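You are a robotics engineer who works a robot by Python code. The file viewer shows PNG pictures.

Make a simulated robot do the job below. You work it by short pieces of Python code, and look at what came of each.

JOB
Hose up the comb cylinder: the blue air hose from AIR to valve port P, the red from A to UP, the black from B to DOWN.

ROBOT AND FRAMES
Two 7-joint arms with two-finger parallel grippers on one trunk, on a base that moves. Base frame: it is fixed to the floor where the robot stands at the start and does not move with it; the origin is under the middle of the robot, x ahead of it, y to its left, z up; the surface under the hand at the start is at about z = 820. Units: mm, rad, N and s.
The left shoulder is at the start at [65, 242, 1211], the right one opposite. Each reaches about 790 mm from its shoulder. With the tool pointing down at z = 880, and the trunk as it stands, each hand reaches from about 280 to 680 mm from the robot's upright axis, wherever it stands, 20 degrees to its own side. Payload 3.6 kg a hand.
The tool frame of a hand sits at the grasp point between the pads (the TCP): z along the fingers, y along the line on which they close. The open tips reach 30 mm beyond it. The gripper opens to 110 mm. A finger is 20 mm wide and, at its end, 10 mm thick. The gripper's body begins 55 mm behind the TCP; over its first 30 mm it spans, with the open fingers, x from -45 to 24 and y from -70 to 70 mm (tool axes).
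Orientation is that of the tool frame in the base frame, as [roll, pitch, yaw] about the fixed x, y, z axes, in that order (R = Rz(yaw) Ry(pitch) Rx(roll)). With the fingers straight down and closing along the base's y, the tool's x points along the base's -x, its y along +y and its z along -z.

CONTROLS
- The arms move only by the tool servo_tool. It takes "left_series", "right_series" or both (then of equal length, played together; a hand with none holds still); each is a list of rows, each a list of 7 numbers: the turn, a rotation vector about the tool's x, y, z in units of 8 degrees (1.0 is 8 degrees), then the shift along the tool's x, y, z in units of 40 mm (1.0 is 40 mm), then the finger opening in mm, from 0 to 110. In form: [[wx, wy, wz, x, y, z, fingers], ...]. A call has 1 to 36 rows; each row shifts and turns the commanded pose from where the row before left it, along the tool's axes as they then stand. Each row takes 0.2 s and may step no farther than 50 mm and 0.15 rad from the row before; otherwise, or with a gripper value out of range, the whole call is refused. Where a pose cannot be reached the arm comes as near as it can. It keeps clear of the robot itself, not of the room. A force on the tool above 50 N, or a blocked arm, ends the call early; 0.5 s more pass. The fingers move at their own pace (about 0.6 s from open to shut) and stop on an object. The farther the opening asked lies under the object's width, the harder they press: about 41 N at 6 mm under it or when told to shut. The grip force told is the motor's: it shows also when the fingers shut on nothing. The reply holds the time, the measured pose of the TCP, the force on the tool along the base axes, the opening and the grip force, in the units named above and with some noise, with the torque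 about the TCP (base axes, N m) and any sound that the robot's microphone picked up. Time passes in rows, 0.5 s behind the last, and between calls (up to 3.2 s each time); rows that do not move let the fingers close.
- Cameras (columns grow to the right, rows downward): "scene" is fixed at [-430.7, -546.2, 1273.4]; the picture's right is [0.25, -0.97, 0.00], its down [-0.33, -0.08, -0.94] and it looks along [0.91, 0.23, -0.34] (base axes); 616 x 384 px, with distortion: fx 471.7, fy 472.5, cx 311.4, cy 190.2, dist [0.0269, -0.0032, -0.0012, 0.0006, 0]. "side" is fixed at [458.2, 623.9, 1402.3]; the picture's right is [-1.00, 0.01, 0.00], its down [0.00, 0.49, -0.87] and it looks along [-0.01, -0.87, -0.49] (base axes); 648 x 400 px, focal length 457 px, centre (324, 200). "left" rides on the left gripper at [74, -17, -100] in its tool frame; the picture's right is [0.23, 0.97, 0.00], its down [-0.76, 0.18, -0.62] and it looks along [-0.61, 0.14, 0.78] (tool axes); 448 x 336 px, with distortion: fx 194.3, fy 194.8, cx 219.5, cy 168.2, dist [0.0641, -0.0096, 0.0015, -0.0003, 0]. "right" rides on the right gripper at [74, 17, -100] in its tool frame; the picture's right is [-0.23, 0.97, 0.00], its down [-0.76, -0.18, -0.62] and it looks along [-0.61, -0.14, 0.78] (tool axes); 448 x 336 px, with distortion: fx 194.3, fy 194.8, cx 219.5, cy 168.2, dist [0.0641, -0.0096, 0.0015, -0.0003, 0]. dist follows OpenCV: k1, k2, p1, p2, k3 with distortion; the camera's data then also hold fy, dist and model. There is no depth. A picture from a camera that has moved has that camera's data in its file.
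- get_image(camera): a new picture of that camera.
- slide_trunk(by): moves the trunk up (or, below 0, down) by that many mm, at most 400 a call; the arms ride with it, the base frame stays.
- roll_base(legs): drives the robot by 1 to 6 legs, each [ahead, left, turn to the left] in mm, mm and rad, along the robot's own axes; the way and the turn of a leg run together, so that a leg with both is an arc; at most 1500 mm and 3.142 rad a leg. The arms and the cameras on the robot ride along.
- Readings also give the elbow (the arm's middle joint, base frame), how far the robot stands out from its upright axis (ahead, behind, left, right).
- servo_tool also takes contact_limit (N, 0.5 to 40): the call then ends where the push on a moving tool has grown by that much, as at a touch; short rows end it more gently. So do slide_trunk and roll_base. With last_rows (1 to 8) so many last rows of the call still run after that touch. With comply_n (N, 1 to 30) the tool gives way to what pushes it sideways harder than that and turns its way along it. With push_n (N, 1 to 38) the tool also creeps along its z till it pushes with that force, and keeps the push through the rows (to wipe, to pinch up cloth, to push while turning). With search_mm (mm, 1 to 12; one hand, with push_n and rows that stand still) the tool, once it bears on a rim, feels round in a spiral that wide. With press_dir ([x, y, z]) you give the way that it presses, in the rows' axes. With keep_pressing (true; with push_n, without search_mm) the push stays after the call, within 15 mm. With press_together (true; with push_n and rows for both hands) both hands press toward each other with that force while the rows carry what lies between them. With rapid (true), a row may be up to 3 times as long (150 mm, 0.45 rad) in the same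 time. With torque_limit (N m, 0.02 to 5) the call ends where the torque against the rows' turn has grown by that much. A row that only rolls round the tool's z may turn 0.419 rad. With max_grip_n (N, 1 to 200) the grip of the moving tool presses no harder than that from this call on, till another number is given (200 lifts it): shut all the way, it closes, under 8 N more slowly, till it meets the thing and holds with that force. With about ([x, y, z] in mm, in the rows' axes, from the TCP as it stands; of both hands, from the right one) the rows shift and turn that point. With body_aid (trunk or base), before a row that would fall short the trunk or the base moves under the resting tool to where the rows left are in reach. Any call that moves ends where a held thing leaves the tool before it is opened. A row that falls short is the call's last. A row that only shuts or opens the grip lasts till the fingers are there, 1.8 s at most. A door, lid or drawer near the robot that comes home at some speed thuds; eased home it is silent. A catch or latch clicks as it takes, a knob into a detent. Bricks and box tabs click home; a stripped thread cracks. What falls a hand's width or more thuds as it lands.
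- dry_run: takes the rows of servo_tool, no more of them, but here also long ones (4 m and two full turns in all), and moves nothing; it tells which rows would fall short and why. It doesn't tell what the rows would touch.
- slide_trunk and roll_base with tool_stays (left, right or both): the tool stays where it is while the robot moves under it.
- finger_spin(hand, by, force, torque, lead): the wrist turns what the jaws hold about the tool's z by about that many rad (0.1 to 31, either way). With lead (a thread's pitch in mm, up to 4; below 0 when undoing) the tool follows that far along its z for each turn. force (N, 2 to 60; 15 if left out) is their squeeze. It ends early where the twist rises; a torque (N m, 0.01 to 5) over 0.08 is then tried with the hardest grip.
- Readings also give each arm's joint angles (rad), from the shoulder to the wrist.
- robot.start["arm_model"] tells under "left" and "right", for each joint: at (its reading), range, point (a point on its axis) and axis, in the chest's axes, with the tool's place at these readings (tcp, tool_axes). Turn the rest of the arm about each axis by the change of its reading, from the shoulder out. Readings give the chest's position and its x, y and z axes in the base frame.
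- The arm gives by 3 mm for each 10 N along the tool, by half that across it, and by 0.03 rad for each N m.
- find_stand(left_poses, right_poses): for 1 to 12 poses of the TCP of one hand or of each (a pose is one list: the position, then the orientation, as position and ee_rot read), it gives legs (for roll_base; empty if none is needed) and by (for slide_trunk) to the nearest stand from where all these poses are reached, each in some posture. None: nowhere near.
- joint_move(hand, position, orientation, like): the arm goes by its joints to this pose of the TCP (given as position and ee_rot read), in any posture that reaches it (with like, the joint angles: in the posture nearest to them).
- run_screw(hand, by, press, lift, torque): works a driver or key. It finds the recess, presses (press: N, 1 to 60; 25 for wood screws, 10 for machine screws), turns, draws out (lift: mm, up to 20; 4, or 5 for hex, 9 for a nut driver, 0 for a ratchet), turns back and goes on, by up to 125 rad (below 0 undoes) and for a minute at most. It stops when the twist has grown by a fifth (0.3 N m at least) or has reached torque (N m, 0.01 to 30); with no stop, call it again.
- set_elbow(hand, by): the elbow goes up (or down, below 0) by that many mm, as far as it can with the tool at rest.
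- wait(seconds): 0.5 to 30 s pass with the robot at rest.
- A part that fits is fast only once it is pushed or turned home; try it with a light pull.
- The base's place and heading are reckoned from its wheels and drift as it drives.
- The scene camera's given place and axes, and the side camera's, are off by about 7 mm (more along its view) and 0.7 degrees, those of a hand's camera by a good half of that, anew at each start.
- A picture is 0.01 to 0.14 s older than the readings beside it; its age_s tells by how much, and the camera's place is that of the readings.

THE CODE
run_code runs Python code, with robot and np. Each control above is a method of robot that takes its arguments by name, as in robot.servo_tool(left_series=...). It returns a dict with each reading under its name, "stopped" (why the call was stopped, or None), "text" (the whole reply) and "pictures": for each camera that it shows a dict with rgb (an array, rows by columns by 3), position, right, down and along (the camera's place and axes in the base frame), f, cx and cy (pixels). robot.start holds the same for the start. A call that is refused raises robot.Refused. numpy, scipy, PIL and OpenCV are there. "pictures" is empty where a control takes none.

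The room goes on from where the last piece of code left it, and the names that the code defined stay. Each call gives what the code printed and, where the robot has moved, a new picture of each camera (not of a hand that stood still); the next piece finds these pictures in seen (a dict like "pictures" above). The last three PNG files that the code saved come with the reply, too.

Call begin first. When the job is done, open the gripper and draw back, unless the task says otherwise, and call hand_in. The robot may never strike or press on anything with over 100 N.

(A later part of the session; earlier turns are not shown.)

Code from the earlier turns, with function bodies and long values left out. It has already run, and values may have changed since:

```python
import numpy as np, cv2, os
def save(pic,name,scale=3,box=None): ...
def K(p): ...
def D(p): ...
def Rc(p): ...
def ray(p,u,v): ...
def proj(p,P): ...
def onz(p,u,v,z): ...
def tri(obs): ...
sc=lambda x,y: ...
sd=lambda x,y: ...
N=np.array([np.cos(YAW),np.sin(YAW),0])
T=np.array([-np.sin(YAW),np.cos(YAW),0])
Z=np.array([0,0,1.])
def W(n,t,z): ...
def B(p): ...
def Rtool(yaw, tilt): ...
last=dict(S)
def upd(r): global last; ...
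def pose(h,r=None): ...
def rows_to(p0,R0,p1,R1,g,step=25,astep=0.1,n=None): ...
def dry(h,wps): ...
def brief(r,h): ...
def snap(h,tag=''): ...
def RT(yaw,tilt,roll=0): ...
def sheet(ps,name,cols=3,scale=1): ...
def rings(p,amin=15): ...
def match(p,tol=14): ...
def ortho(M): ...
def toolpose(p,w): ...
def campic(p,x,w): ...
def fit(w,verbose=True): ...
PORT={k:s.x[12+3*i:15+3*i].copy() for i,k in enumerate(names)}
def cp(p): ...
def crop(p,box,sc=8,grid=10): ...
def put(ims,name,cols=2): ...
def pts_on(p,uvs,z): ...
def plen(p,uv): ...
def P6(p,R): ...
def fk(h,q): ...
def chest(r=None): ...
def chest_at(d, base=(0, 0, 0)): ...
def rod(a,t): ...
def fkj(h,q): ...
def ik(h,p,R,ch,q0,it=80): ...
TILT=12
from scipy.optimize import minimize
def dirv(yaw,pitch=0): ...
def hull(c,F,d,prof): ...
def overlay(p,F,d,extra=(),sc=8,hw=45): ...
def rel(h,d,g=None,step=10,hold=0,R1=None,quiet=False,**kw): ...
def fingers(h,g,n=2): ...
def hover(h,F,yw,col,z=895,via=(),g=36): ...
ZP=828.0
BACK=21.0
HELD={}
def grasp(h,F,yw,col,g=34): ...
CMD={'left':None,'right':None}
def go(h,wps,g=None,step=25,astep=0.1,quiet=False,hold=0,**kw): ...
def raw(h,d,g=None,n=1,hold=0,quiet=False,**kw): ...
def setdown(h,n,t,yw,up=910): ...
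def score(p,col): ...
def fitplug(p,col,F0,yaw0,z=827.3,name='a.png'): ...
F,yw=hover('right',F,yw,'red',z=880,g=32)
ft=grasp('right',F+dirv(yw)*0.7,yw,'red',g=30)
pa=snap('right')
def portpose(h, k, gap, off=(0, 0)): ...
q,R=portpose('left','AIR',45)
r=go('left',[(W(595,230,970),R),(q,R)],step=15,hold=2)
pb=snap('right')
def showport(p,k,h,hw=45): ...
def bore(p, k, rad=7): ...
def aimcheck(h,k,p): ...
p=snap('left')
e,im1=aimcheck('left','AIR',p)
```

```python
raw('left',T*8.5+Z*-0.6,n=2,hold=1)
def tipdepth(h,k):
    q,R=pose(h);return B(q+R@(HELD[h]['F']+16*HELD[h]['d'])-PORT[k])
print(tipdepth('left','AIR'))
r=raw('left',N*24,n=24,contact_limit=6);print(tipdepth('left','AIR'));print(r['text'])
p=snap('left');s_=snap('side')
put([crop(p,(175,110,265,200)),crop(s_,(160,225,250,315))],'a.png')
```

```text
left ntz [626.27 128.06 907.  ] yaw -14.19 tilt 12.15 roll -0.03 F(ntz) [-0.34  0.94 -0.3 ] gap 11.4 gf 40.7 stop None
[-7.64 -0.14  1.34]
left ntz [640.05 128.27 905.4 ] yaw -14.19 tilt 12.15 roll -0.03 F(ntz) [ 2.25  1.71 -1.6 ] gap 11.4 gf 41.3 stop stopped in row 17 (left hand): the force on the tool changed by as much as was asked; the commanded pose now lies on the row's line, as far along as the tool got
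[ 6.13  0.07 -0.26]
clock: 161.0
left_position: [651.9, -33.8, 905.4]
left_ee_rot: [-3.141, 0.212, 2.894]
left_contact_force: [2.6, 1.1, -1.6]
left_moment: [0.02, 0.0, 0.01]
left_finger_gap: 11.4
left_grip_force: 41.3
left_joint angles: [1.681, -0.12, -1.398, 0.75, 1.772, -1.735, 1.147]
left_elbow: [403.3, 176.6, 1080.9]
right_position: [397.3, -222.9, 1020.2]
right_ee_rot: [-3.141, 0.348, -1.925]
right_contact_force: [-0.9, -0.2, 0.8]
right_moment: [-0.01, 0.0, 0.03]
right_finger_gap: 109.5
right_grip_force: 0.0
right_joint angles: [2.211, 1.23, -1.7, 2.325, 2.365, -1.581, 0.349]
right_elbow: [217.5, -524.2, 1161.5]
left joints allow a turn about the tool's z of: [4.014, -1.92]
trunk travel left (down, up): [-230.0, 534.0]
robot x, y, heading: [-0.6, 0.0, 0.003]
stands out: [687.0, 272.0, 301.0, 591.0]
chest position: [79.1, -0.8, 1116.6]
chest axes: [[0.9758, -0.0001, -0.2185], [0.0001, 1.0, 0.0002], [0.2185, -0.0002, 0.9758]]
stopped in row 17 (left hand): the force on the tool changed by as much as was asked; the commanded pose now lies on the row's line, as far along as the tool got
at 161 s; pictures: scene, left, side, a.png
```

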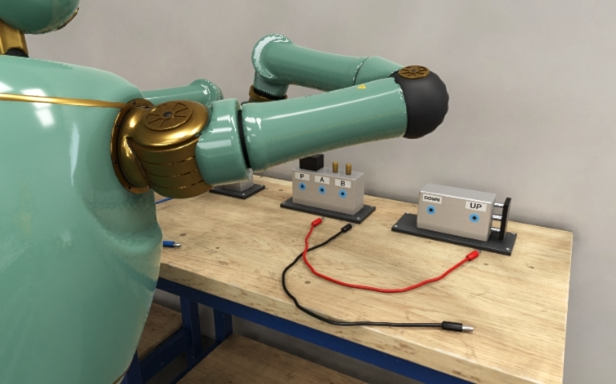

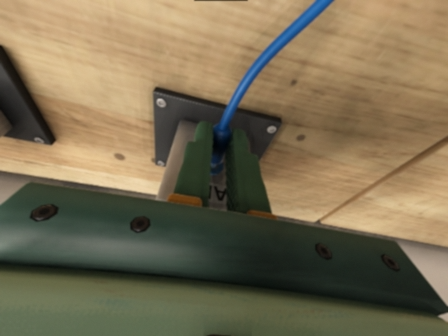

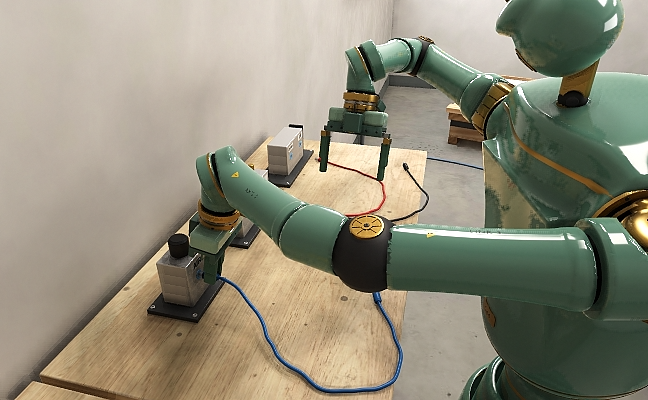

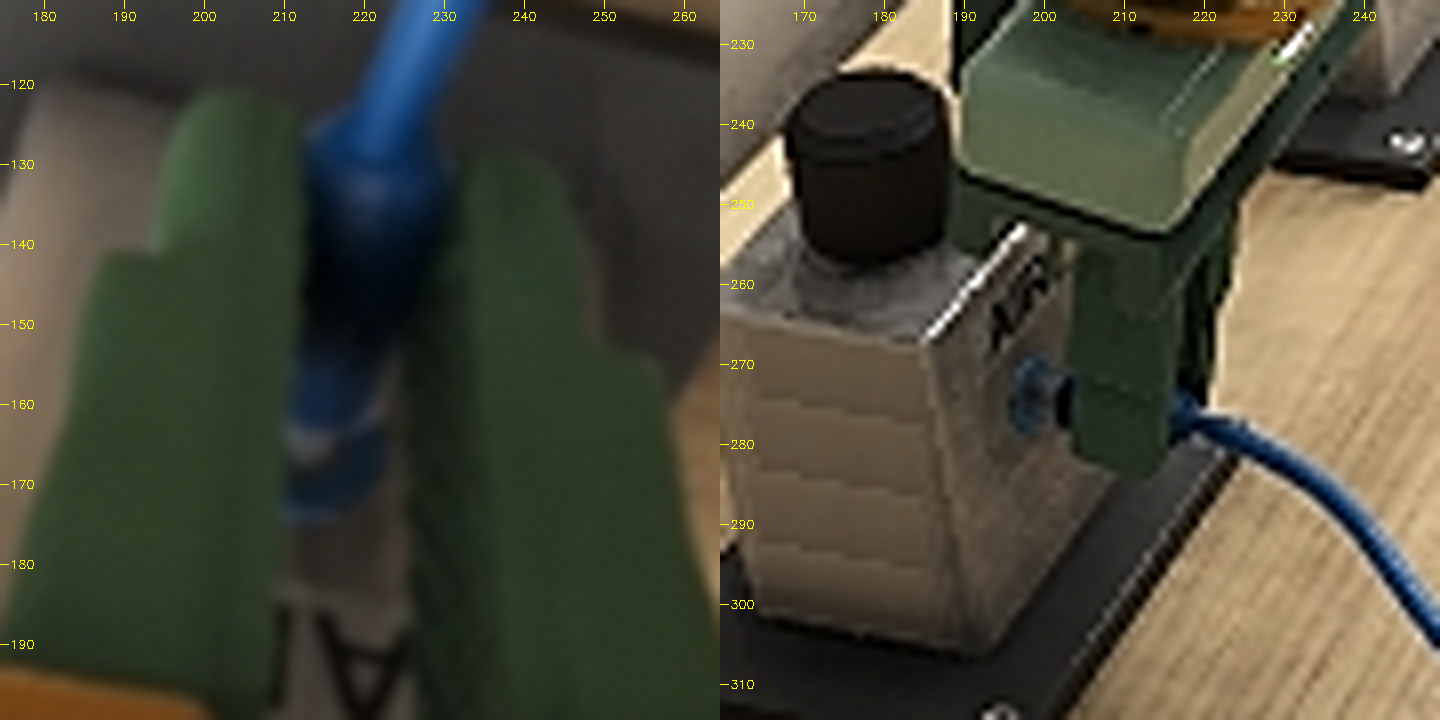

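```python
def push(h,k,steps=10,d=1.5,fmax=25):
    for i in range(steps):
        r=raw(h,N*d,n=1,hold=2,quiet=True)
        f=B(np.array(r[h+'_contact_force']))
        snd=[l for l in r['text'].split('\n') if any(w in l.lower() for w in('sound','click','heard','microphone','stop'))]
        print(i,'tip',tipdepth(h,k),'F',f,'M',r[h+'_moment'],'gap',r[h+'_finger_gap'],snd)
        if r['stopped'] or np.linalg.norm(f)>fmax or snd: break
    return r
r=push('left','AIR',10)
p=snap('left');s_=snap('side')
put([crop(p,(175,110,265,200)),crop(s_,(160,225,250,315))],'a.png')
```

```text
0 tip [ 6.2  0.1 -0.3] F [-1.7  -0.23 -0.6 ] M [-0.03, 0.06, 0.0] gap 11.4 []
1 tip [ 7.99  0.47 -0.91] F [-3.89  1.49 -1.6 ] M [0.08, 0.09, 0.02] gap 11.4 []
2 tip [ 9.59  0.48 -1.39] F [-4.62  1.51 -1.5 ] M [0.1, 0.14, 0.05] gap 11.4 []
3 tip [10.64 -1.34  0.17] F [-7.11  1.59 -2.  ] M [0.11, 0.21, 0.04] gap 11.4 []
4 tip [10.14  0.17 -1.18] F [-10.93   2.79  -1.6 ] M [0.15, 0.28, 0.09] gap 11.4 []
5 tip [10.63  0.19 -1.21] F [-12.91   2.49  -2.3 ] M [0.14, 0.33, 0.07] gap 11.4 []
6 tip [13.52 -0.62 -0.51] F [-11.62   0.65  -1.9 ] M [0.1, 0.32, 0.0] gap 11.4 []
7 tip [15.38  0.03 -0.35] F [-11.02   1.53  -2.1 ] M [0.11, 0.3, 0.03] gap 11.4 ['heard: snap']
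at 167 s; pictures: scene, left, side, a.png
```

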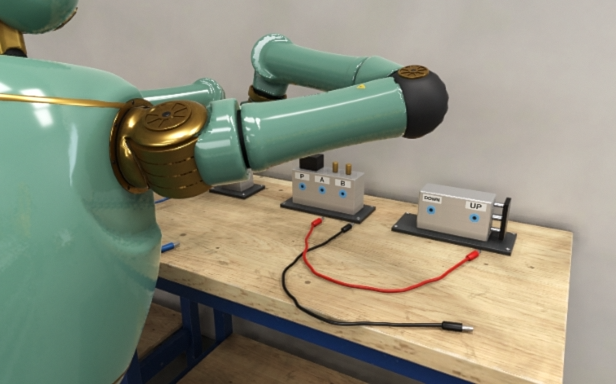

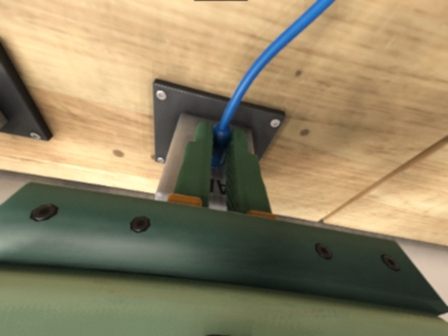

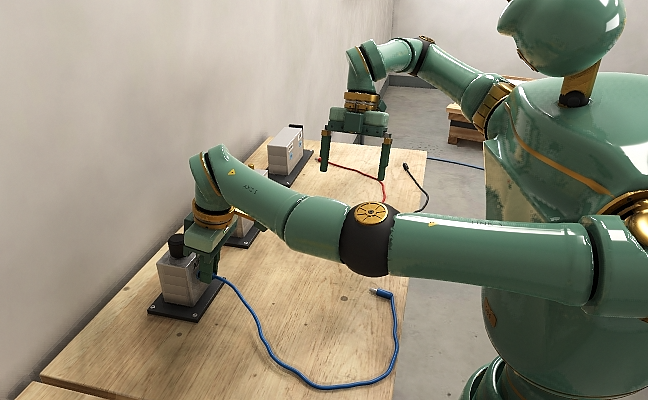

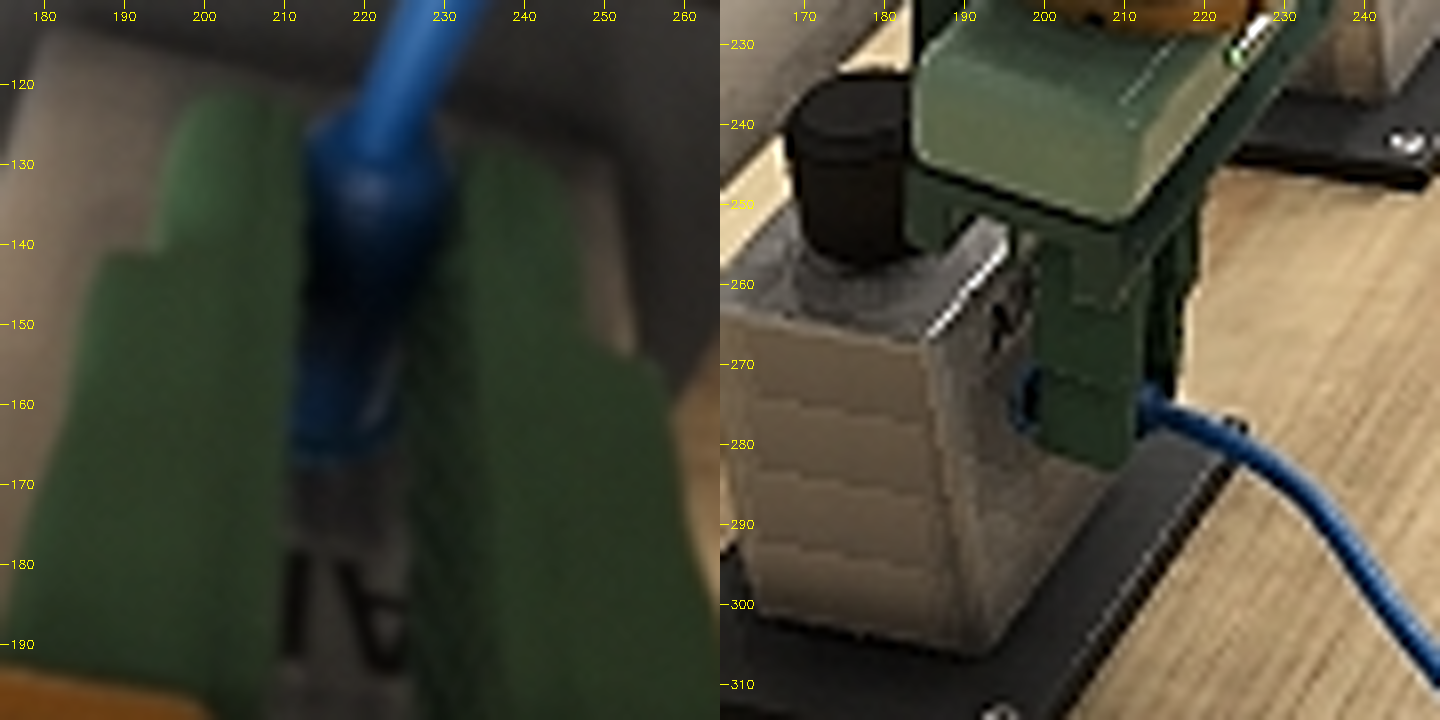

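```python
r=push('left','AIR',2,1.5,18)
def pulltest(h,k,fmax=8,steps=9):
    for i in range(steps):
        r=raw(h,-N*1.5,n=1,hold=2,quiet=True);f=B(np.array(r[h+'_contact_force']))
        snd=[l for l in r['text'].split('\n') if any(w in l.lower() for w in('heard','stop'))]
        print('pull',i,'tip',tipdepth(h,k),'F',f,snd)
        if f[0]>fmax or snd: break
    return f
f=pulltest('left','AIR')
p=snap('left');s_=snap('side')
put([crop(p,(175,110,265,200)),crop(s_,(160,225,250,315))],'a.png')
```

```text
0 tip [15.38 -0.38 -0.45] F [-13.49   1.93  -1.6 ] M [0.12, 0.35, 0.01] gap 11.4 []
1 tip [15.43 -0.39 -0.43] F [-16.67   1.84  -2.2 ] M [0.16, 0.46, 0.02] gap 11.4 []
pull 0 tip [15.4  -0.29 -0.46] F [-13.64   2.51  -1.5 ] []
pull 1 tip [15.43 -0.38 -0.38] F [-9.49  1.19 -1.6 ] []
pull 2 tip [15.34 -0.36 -0.39] F [-3.13  0.96 -0.5 ] []
pull 3 tip [15.42 -0.42 -0.26] F [ 2.22  2.63 -0.4 ] []
pull 4 tip [15.38 -0.34 -0.35] F [5.68 0.   0.1 ] []
pull 5 tip [16.69 -0.91 -0.67] F [10.43 -0.85  0.3 ] []
at 172 s; pictures: scene, side, a.png
```

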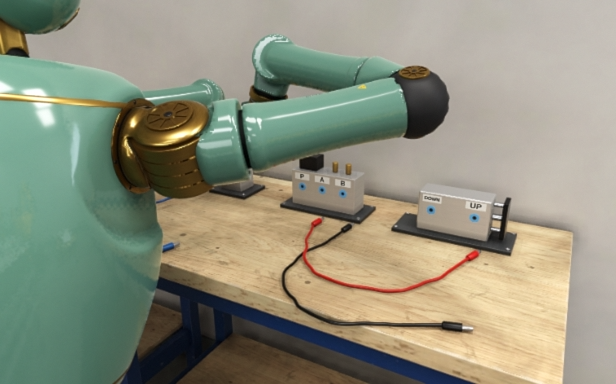

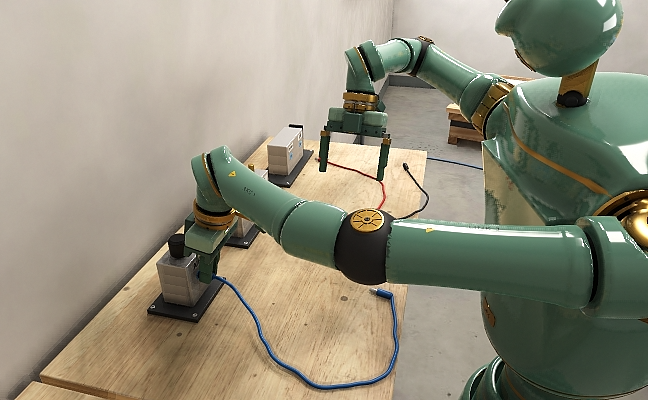

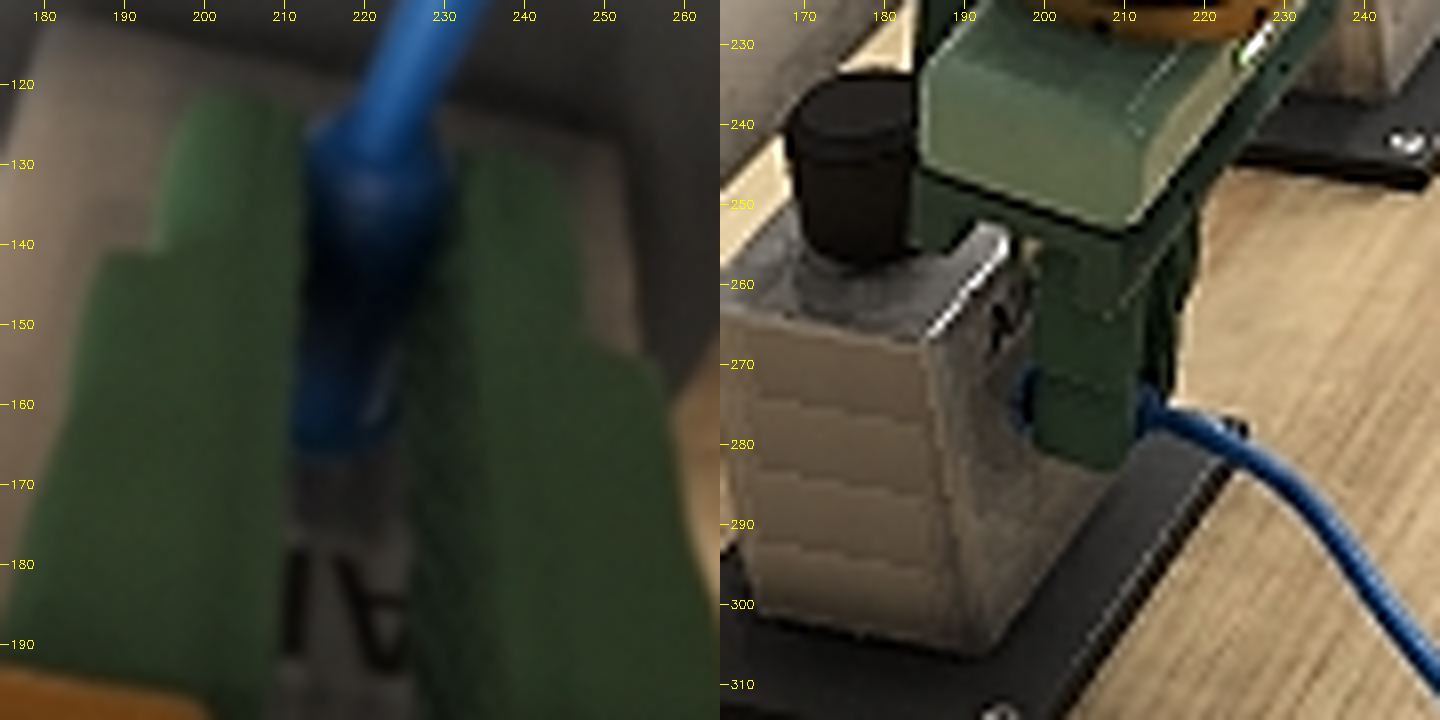

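```python
def release(h,k):
    f=B(np.array(last[h+'_contact_force']))
    raw(h,N*np.clip(f[0]/2.9,-6,6),n=2,hold=2)
    fingers(h,32,3)
    pa=snap(h,'released')
    CMD[h]=None
    raw(h,-N*12+Z*45,n=4,hold=1)
    pb=snap(h,'after')
    return pa,pb
pa,pb=release('left','AIR')
go('left',[(W(580,160,1000),RT(-14.3,TILT)),(W(480,330,1060),RT(-30,TILT))],g=110)
s_=snap('side')
put([crop(pa,(175,110,265,200)),crop(pb,(175,80,265,170)),crop(s_,(160,225,250,315))],'a.png',3)
```

```text
left ntz [650.7  127.37 905.1 ] yaw -14.20 tilt 11.92 roll -0.09 F(ntz) [-1.12  1.57 -0.8 ] gap 11.4 gf 41.0 stop None
left ntz [650.82 127.3  905.1 ] yaw -14.20 tilt 11.92 roll -0.09 F(ntz) [ 0.24 -0.14 -0.1 ] gap 31.6 gf 0.0 stop None
left ntz [637.82 127.7  950.7 ] yaw -14.20 tilt 11.92 roll -0.09 F(ntz) [-0.58  0.26  0.7 ] gap 31.6 gf 0.0 stop None
left ntz [ 478.72  332.03 1058.8 ] yaw -30.26 tilt 12.09 roll -0.15 F(ntz) [ 0.07 -0.29  0.2 ] gap 109.9 gf 0.0 stop None
at 178 s; pictures: scene, left, side
```

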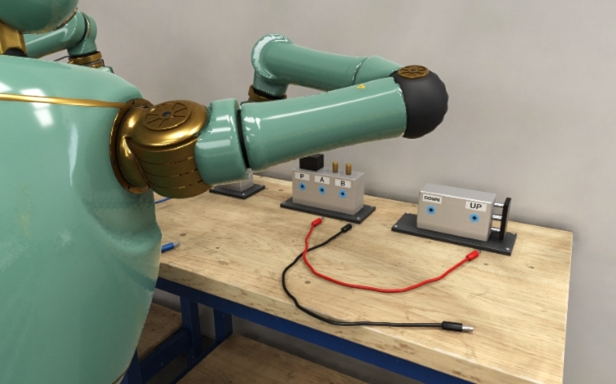

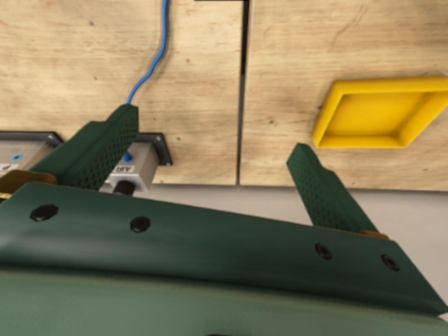

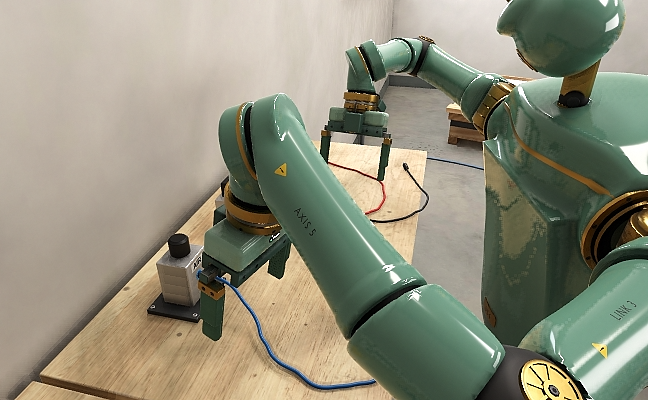

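View /workdir/runs/start0/a.png

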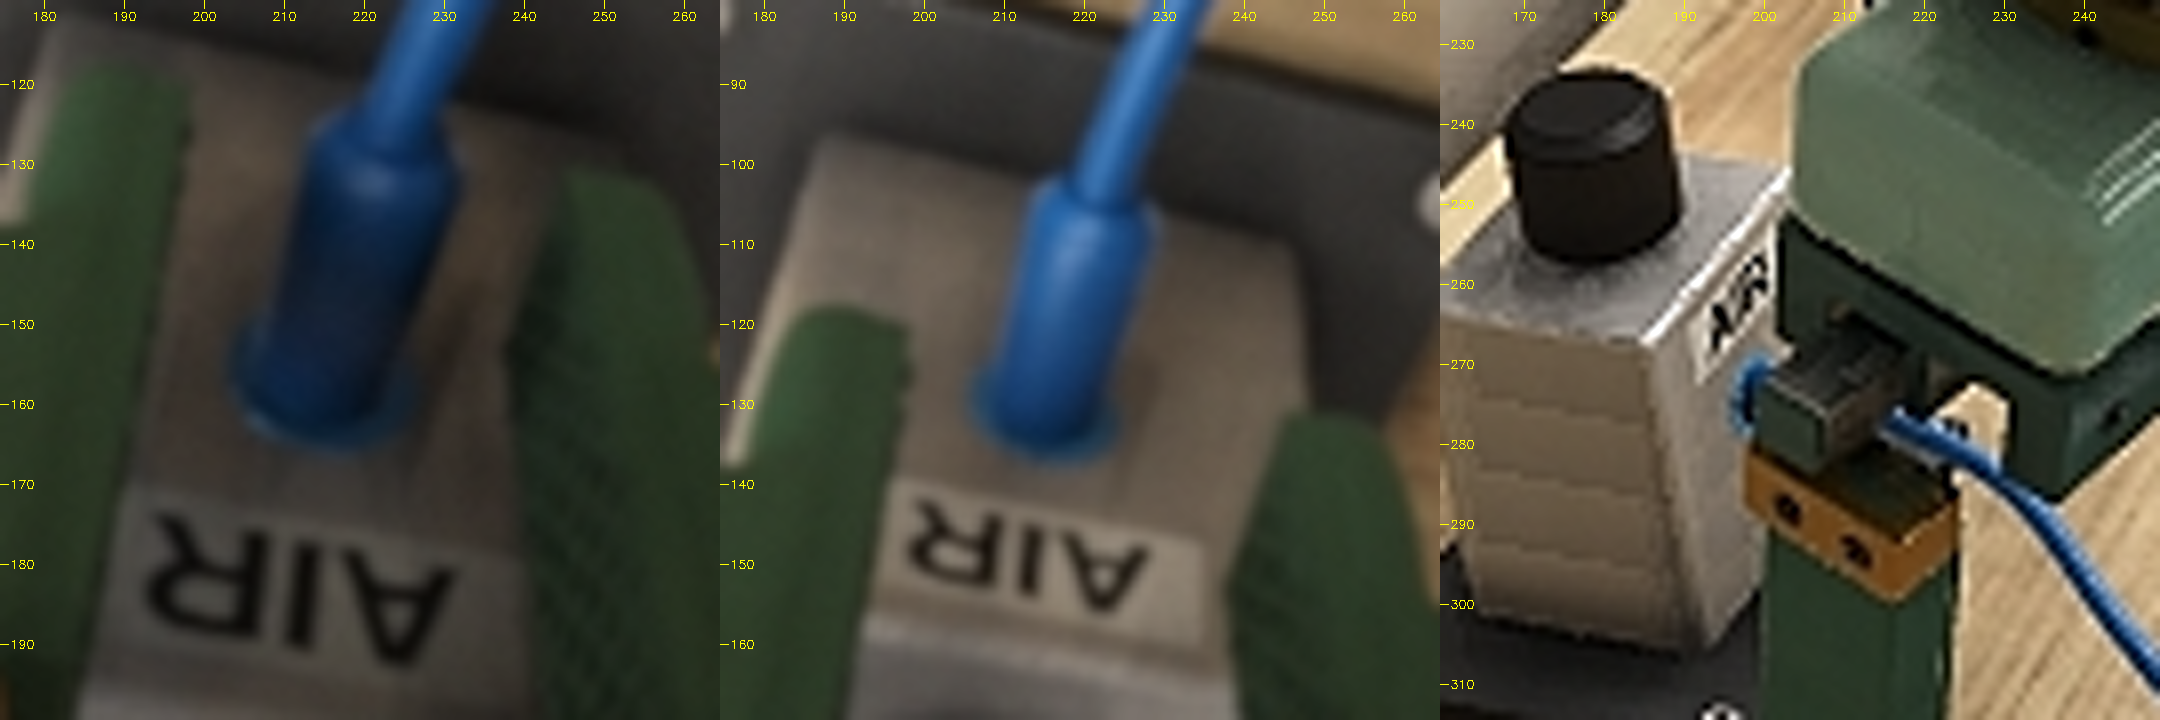

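```python
dry('left',[(np.array([340,330,1080.]),RT(-20,5))])
r=go('left',(np.array([340,330,1080.]),RT(-20,5)));print(r['left_joint angles'],r['left_elbow'])
p=snap('right');s_=snap('scene')
put([crop(p,(230,60,330,160),6),crop(s_,(140,200,240,300),6)],'b.png')
```

```text
5 every row is in reach
left ntz [ 250.41  403.45 1077.6 ] yaw -20.20 tilt 5.10 roll 0.03 F(ntz) [0.12 0.34 0.1 ] gap 109.9 gf 0.0 stop None
[2.4, 1.421, -1.628, 2.334, 2.827, -2.304, 1.466] [156.5, 546.8, 1164.1]
at 182 s; pictures: scene, left, side, b.png
```

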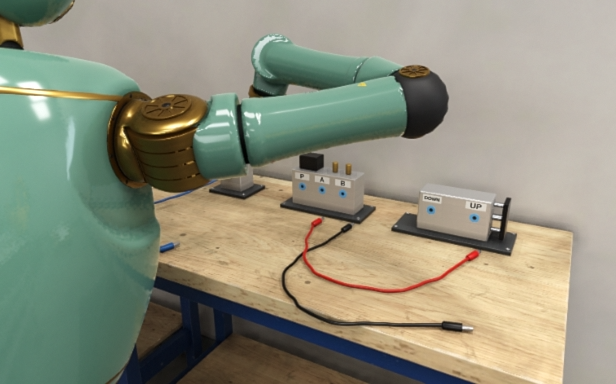

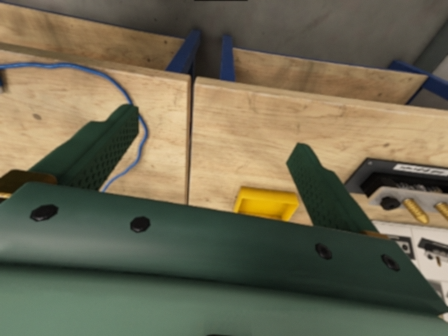

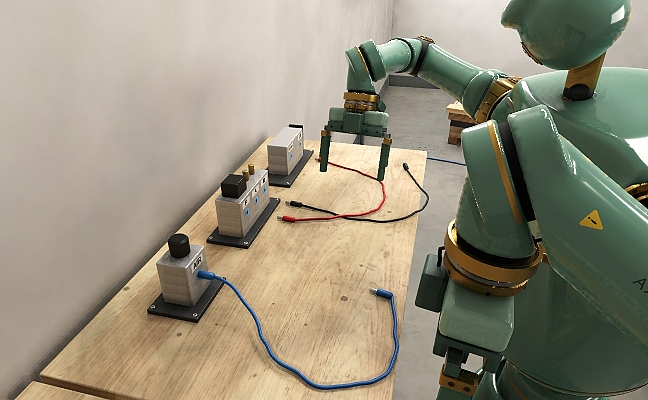

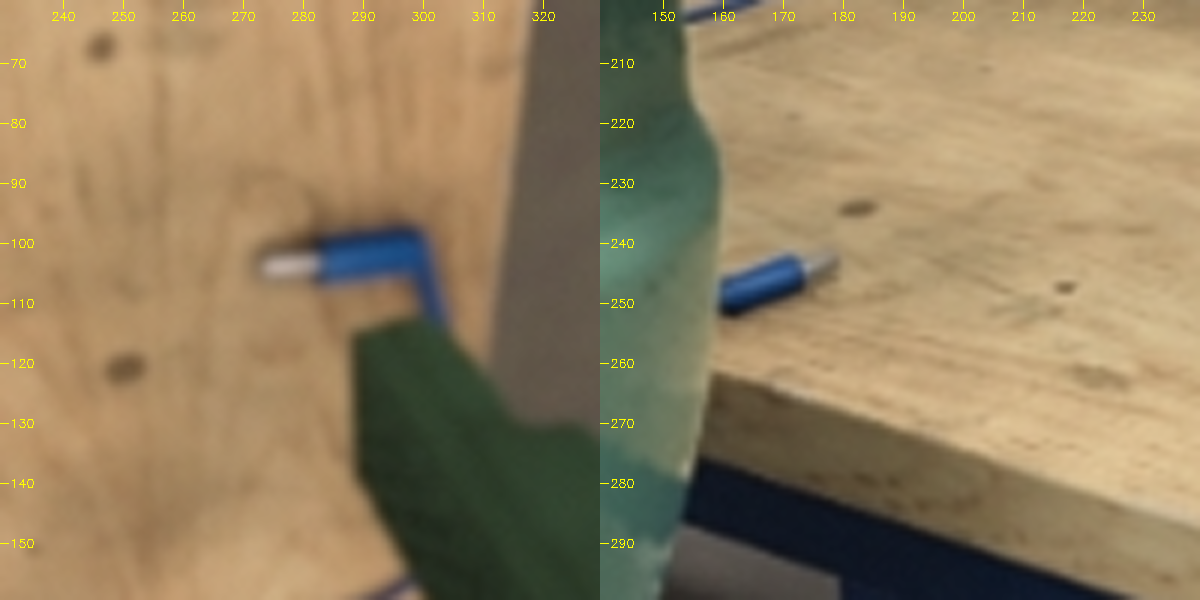

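```python
a=pts_on(p,[(283,103.5),(299.5,101)],827.5);print(a)
d=a[0]-a[1];y0=np.degrees(np.arctan2(d[1],d[0]))-14.3
F,yw=fitplug(p,'blue',W(*a[0]),y0,name='b.png')
G=F-dirv(yw)*BACK
dry('right',[(W(420,0,980),RT(10,TILT)),(np.r_[G[:2],900],RT(yw,TILT)),(np.r_[G[:2],852],RT(yw,TILT))])
print(ik('right',np.r_[G[:2],852],RT(yw,TILT),chest(),last['right_joint angles']))
```

```text
[[354.89  35.6  827.5 ]
 [327.97  41.41 827.5 ]]
plug front [352.93  35.15 827.3 ] yaw -31.2
14 every row is in reach
(array([ 2.26, -0.05, -2.24,  2.25,  1.75, -1.1 ,  3.  ]), np.float64(0.04773690923288691), np.float64(0.0), array([ 378.3 , -204.35, 1247.9 ]))
at 182 s; pictures: scene, side, b.png
```

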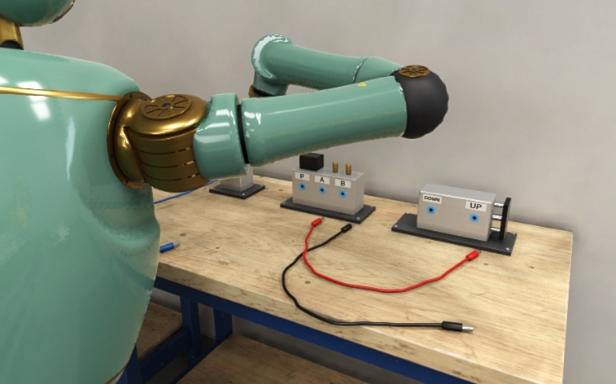

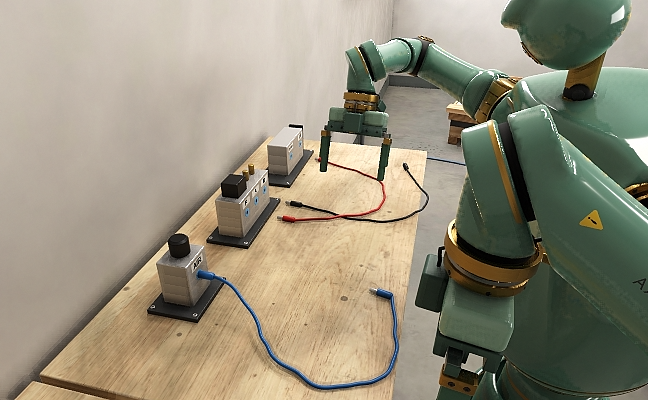

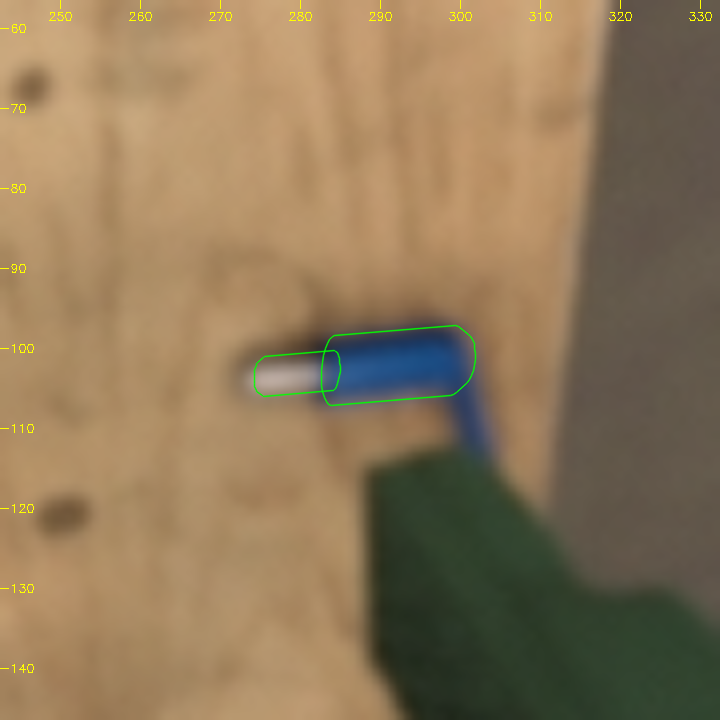

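```python
F,yw=hover('right',F,yw,'blue',z=900,g=32,via=[(W(420,0,980),RT(10,TILT))])
```

```text
right ntz [334.24  43.4  899.5 ] yaw -31.50 tilt 11.97 roll -0.03 F(ntz) [-0.32  0.85  0.7 ] gap 32.2 gf 0.1 stop None
[2.272, 0.08, -2.07, 2.283, 1.939, -1.304, 3.016] [376.5, -240.2, 1258.4]
plug front [355.08  36.95 827.3 ] yaw -29.1
at 186 s; pictures: scene, right, side, a.png
```

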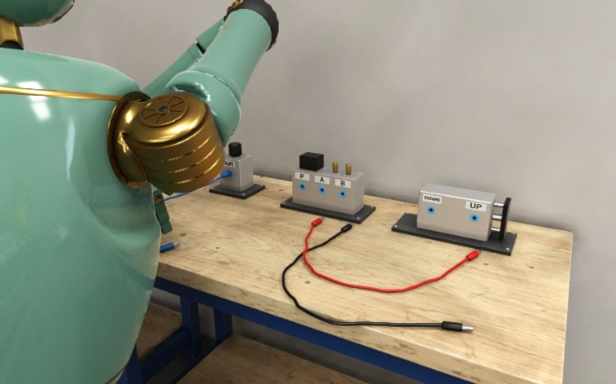

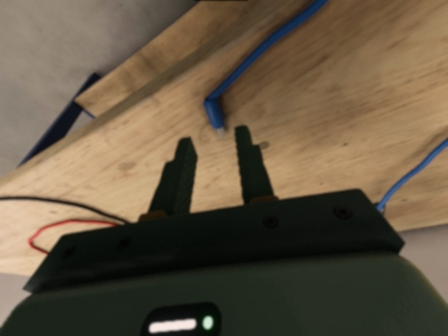

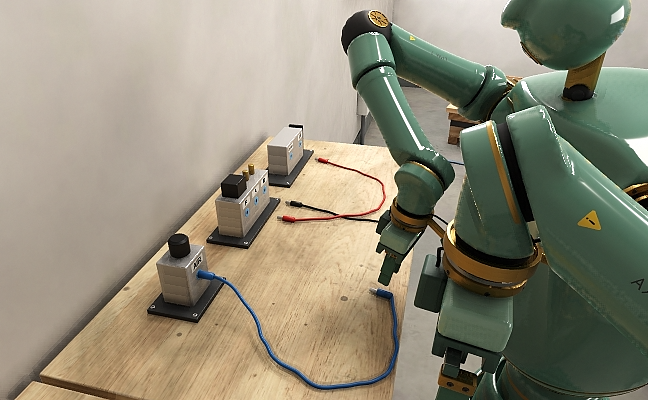

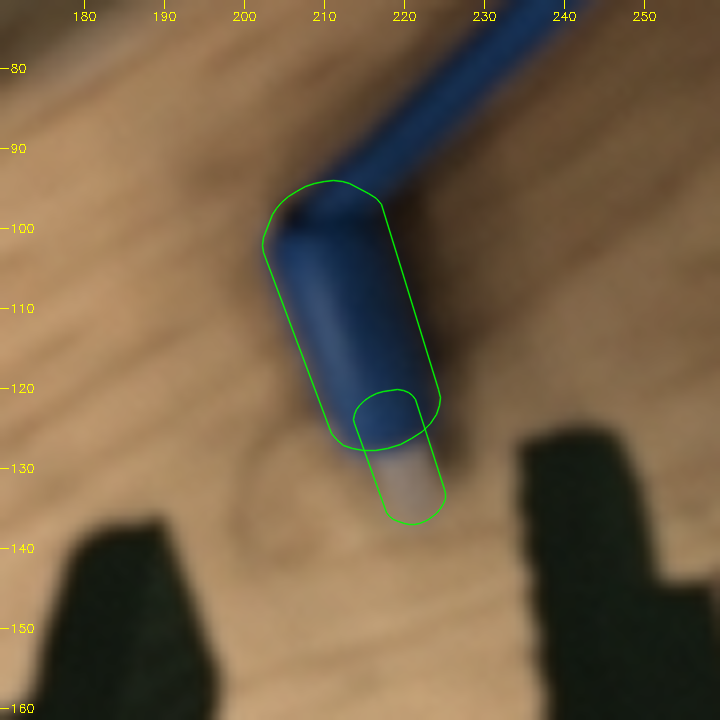

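```python
ft=grasp('right',F+dirv(yw)*0.7,-26.5,'blue',g=30);print(last['right_joint angles'])
```

```text
right ntz [334.19  42.36 858.6 ] yaw -26.69 tilt 11.86 roll -0.31 F(ntz) [-0.2   0.36 -0.3 ] gap 29.9 gf 0.0 stop None
right ntz [335.19  42.1  851.7 ] yaw -26.57 tilt 11.86 roll -0.31 F(ntz) [-0.6  -0.46  0.5 ] gap 29.9 gf 0.1 stop stopped in row 11 (right hand): the force on the tool changed by as much as was asked; the commanded pose now lies on the row's line, as far along as the tool got
right ntz [335.28  42.94 852.7 ] yaw -26.69 tilt 11.86 roll -0.31 F(ntz) [0.46 0.22 0.4 ] gap 30.1 gf 0.2 stop None
plug front [354.54  37.01 827.45] yaw -29.0
plug front in tool [-13.64  -1.45  28.72] tcp z 852.7480975677145 yaw off -2.5
right ntz [335.18  42.92 852.9 ] yaw -26.69 tilt 11.86 roll -0.31 F(ntz) [-0.37  0.63 -0.1 ] gap 11.8 gf 41.0 stop None
right ntz [334.7   41.97 892.4 ] yaw -26.69 tilt 11.86 roll -0.31 F(ntz) [-0.44  0.51 -0.6 ] gap 11.8 gf 41.0 stop None
[2.255, 0.086, -2.091, 2.29, 1.888, -1.288, 2.943]
at 193 s; pictures: scene, right, side, a.png
```

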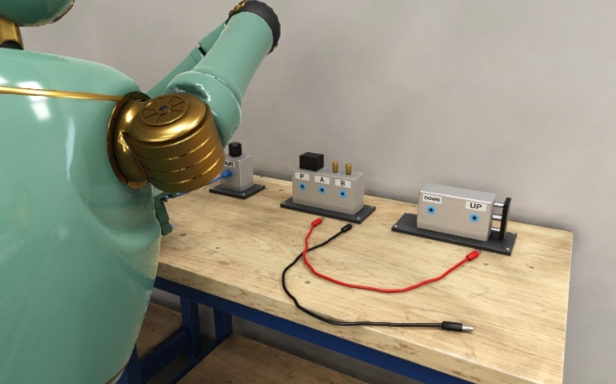

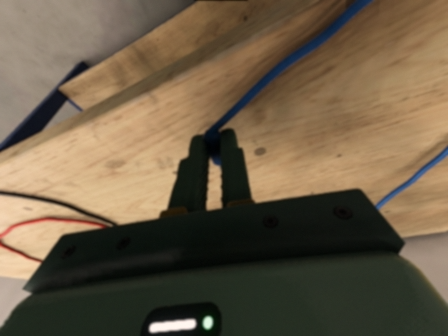

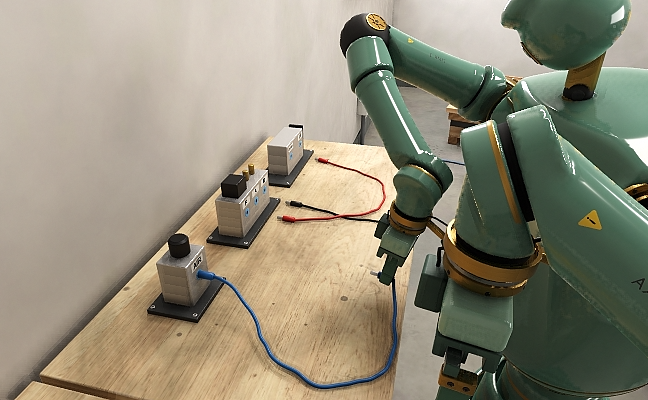

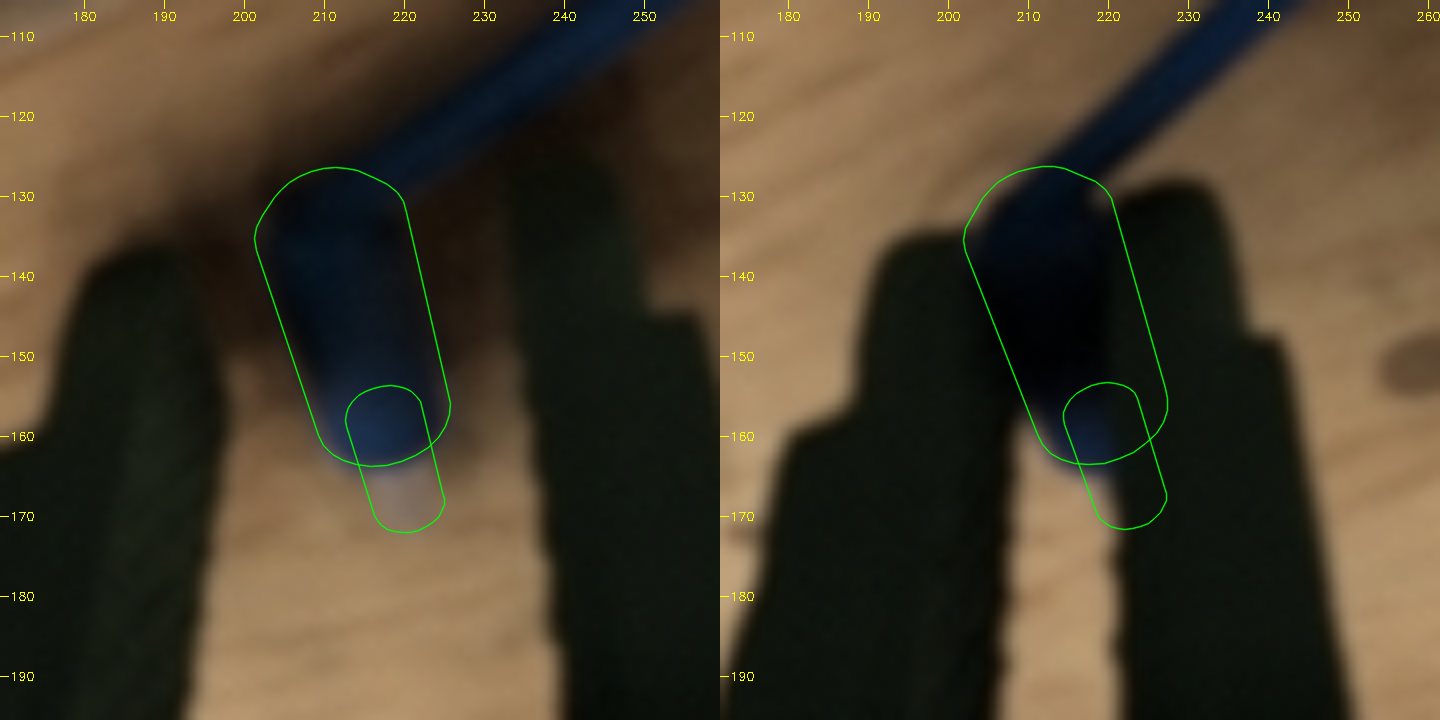

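```python
HELD['right']['F']=HELD['right']['F']+1.2*HELD['right']['d']
q,R=portpose('right','P',45)
r=go('right',[(W(440,-10,915),RT(-20,TILT)),(W(520,-70,910),R),(q,R)],step=15);print(r['right_joint angles'],r['right_elbow'])
go('right',portpose('right','P',8,(10,0)),step=10,hold=2)
p=snap('right');e,im1=aimcheck('right','P',p)
put([im1,crop(p,(175,110,265,200))],'a.png')
```

```text
right ntz [592.68 -97.22 904.9 ] yaw -14.54 tilt 12.32 roll 0.20 F(ntz) [ 0.82  0.   -0.2 ] gap 11.8 gf 40.6 stop None
[2.143, 0.744, -2.159, 1.817, 1.908, -1.319, 1.674] [328.5, -432.5, 1195.2]
right ntz [625.91 -86.69 903.3 ] yaw -14.13 tilt 12.43 roll 0.26 F(ntz) [ 0.34  0.29 -0.3 ] gap 11.8 gf 40.4 stop None
bore [671.33 -96.68 879.3 ] contrast 45 bore-tip (n,t,z) [  7.78 -10.69  -0.06]
at 199 s; pictures: scene, right, side, a.png
```

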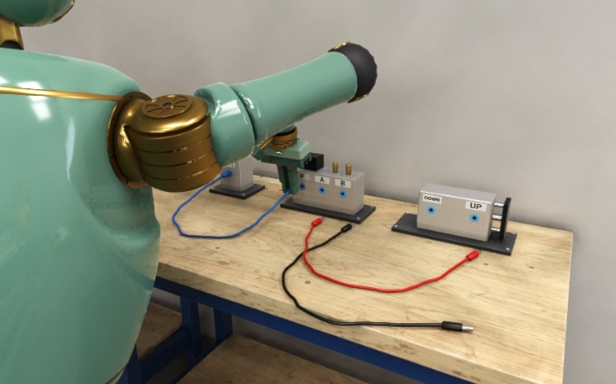

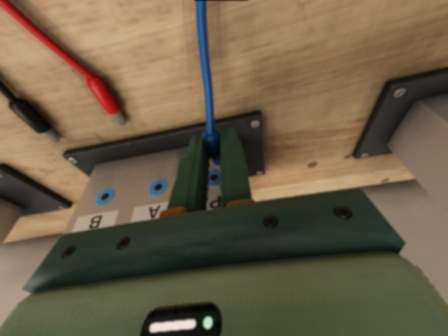

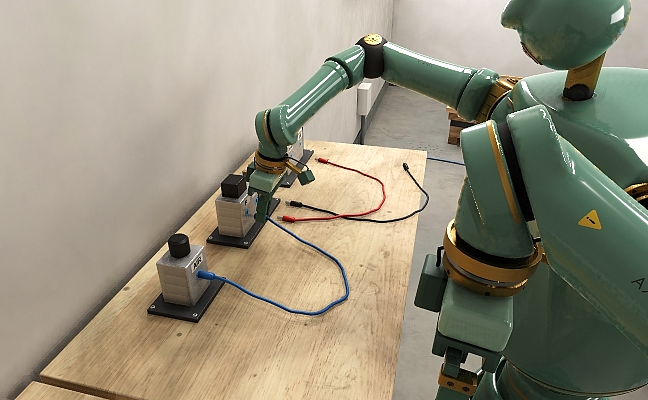

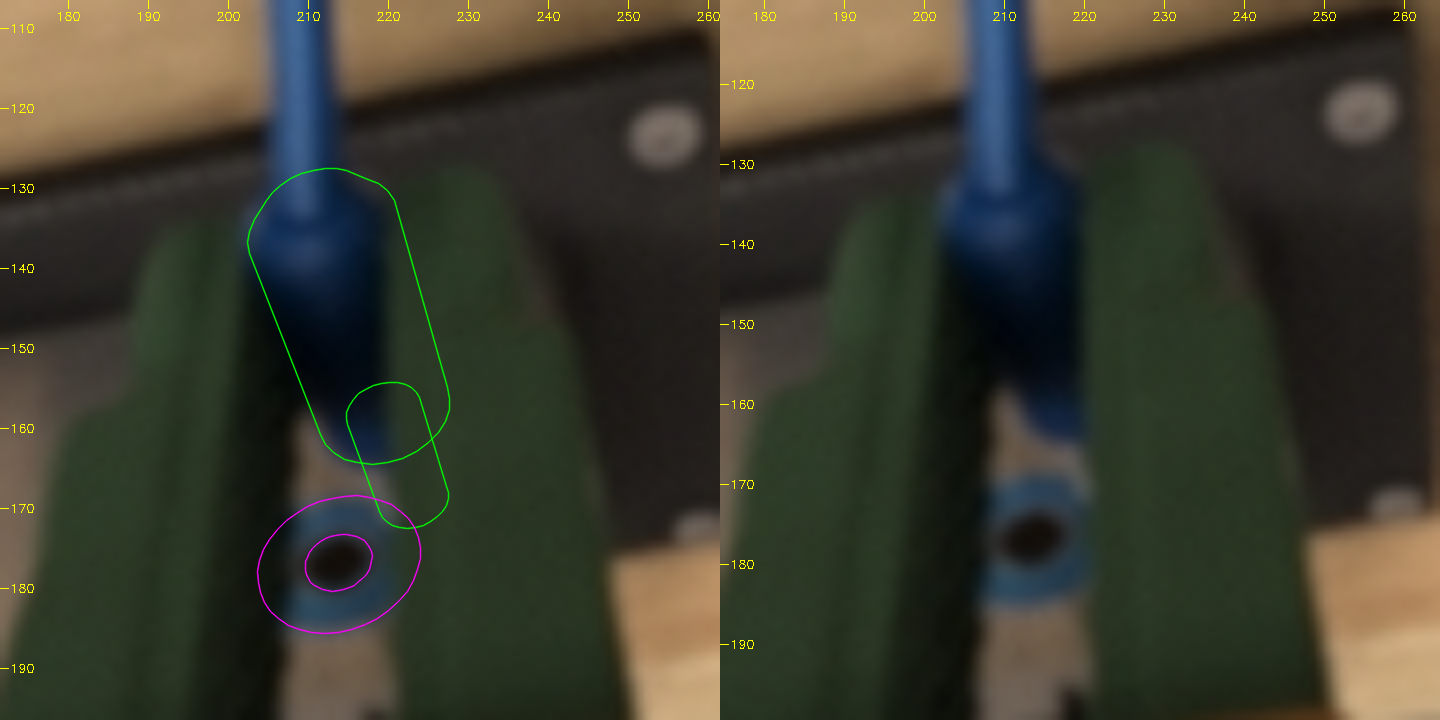

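```python
def feed(h,k,e):
    raw(h,T*e[1]+Z*e[2],n=2,hold=1,quiet=True);print(tipdepth(h,k))
    r=raw(h,N*17,n=17,contact_limit=6);print(tipdepth(h,k),[l for l in r['text'].split('\n') if 'heard' in l])
    return tipdepth(h,k)[0]
dp=feed('right','P',e)
p=snap('right');s_=snap('scene')
put([crop(p,(175,110,265,200)),crop(s_,(260,140,350,230))],'a.png')
```

```text
[-8.23 -1.32  0.03]
right ntz [633.48 -99.   904.8 ] yaw -14.13 tilt 11.97 roll 0.26 F(ntz) [-2.96 -0.13 -0.4 ] gap 11.8 gf 40.7 stop stopped in row 11 (right hand): the force on the tool changed by as much as was asked; the commanded pose now lies on the row's line, as far along as the tool got
[-1.34 -2.4  -0.17] []
at 202 s; pictures: scene, right, side, a.png
```

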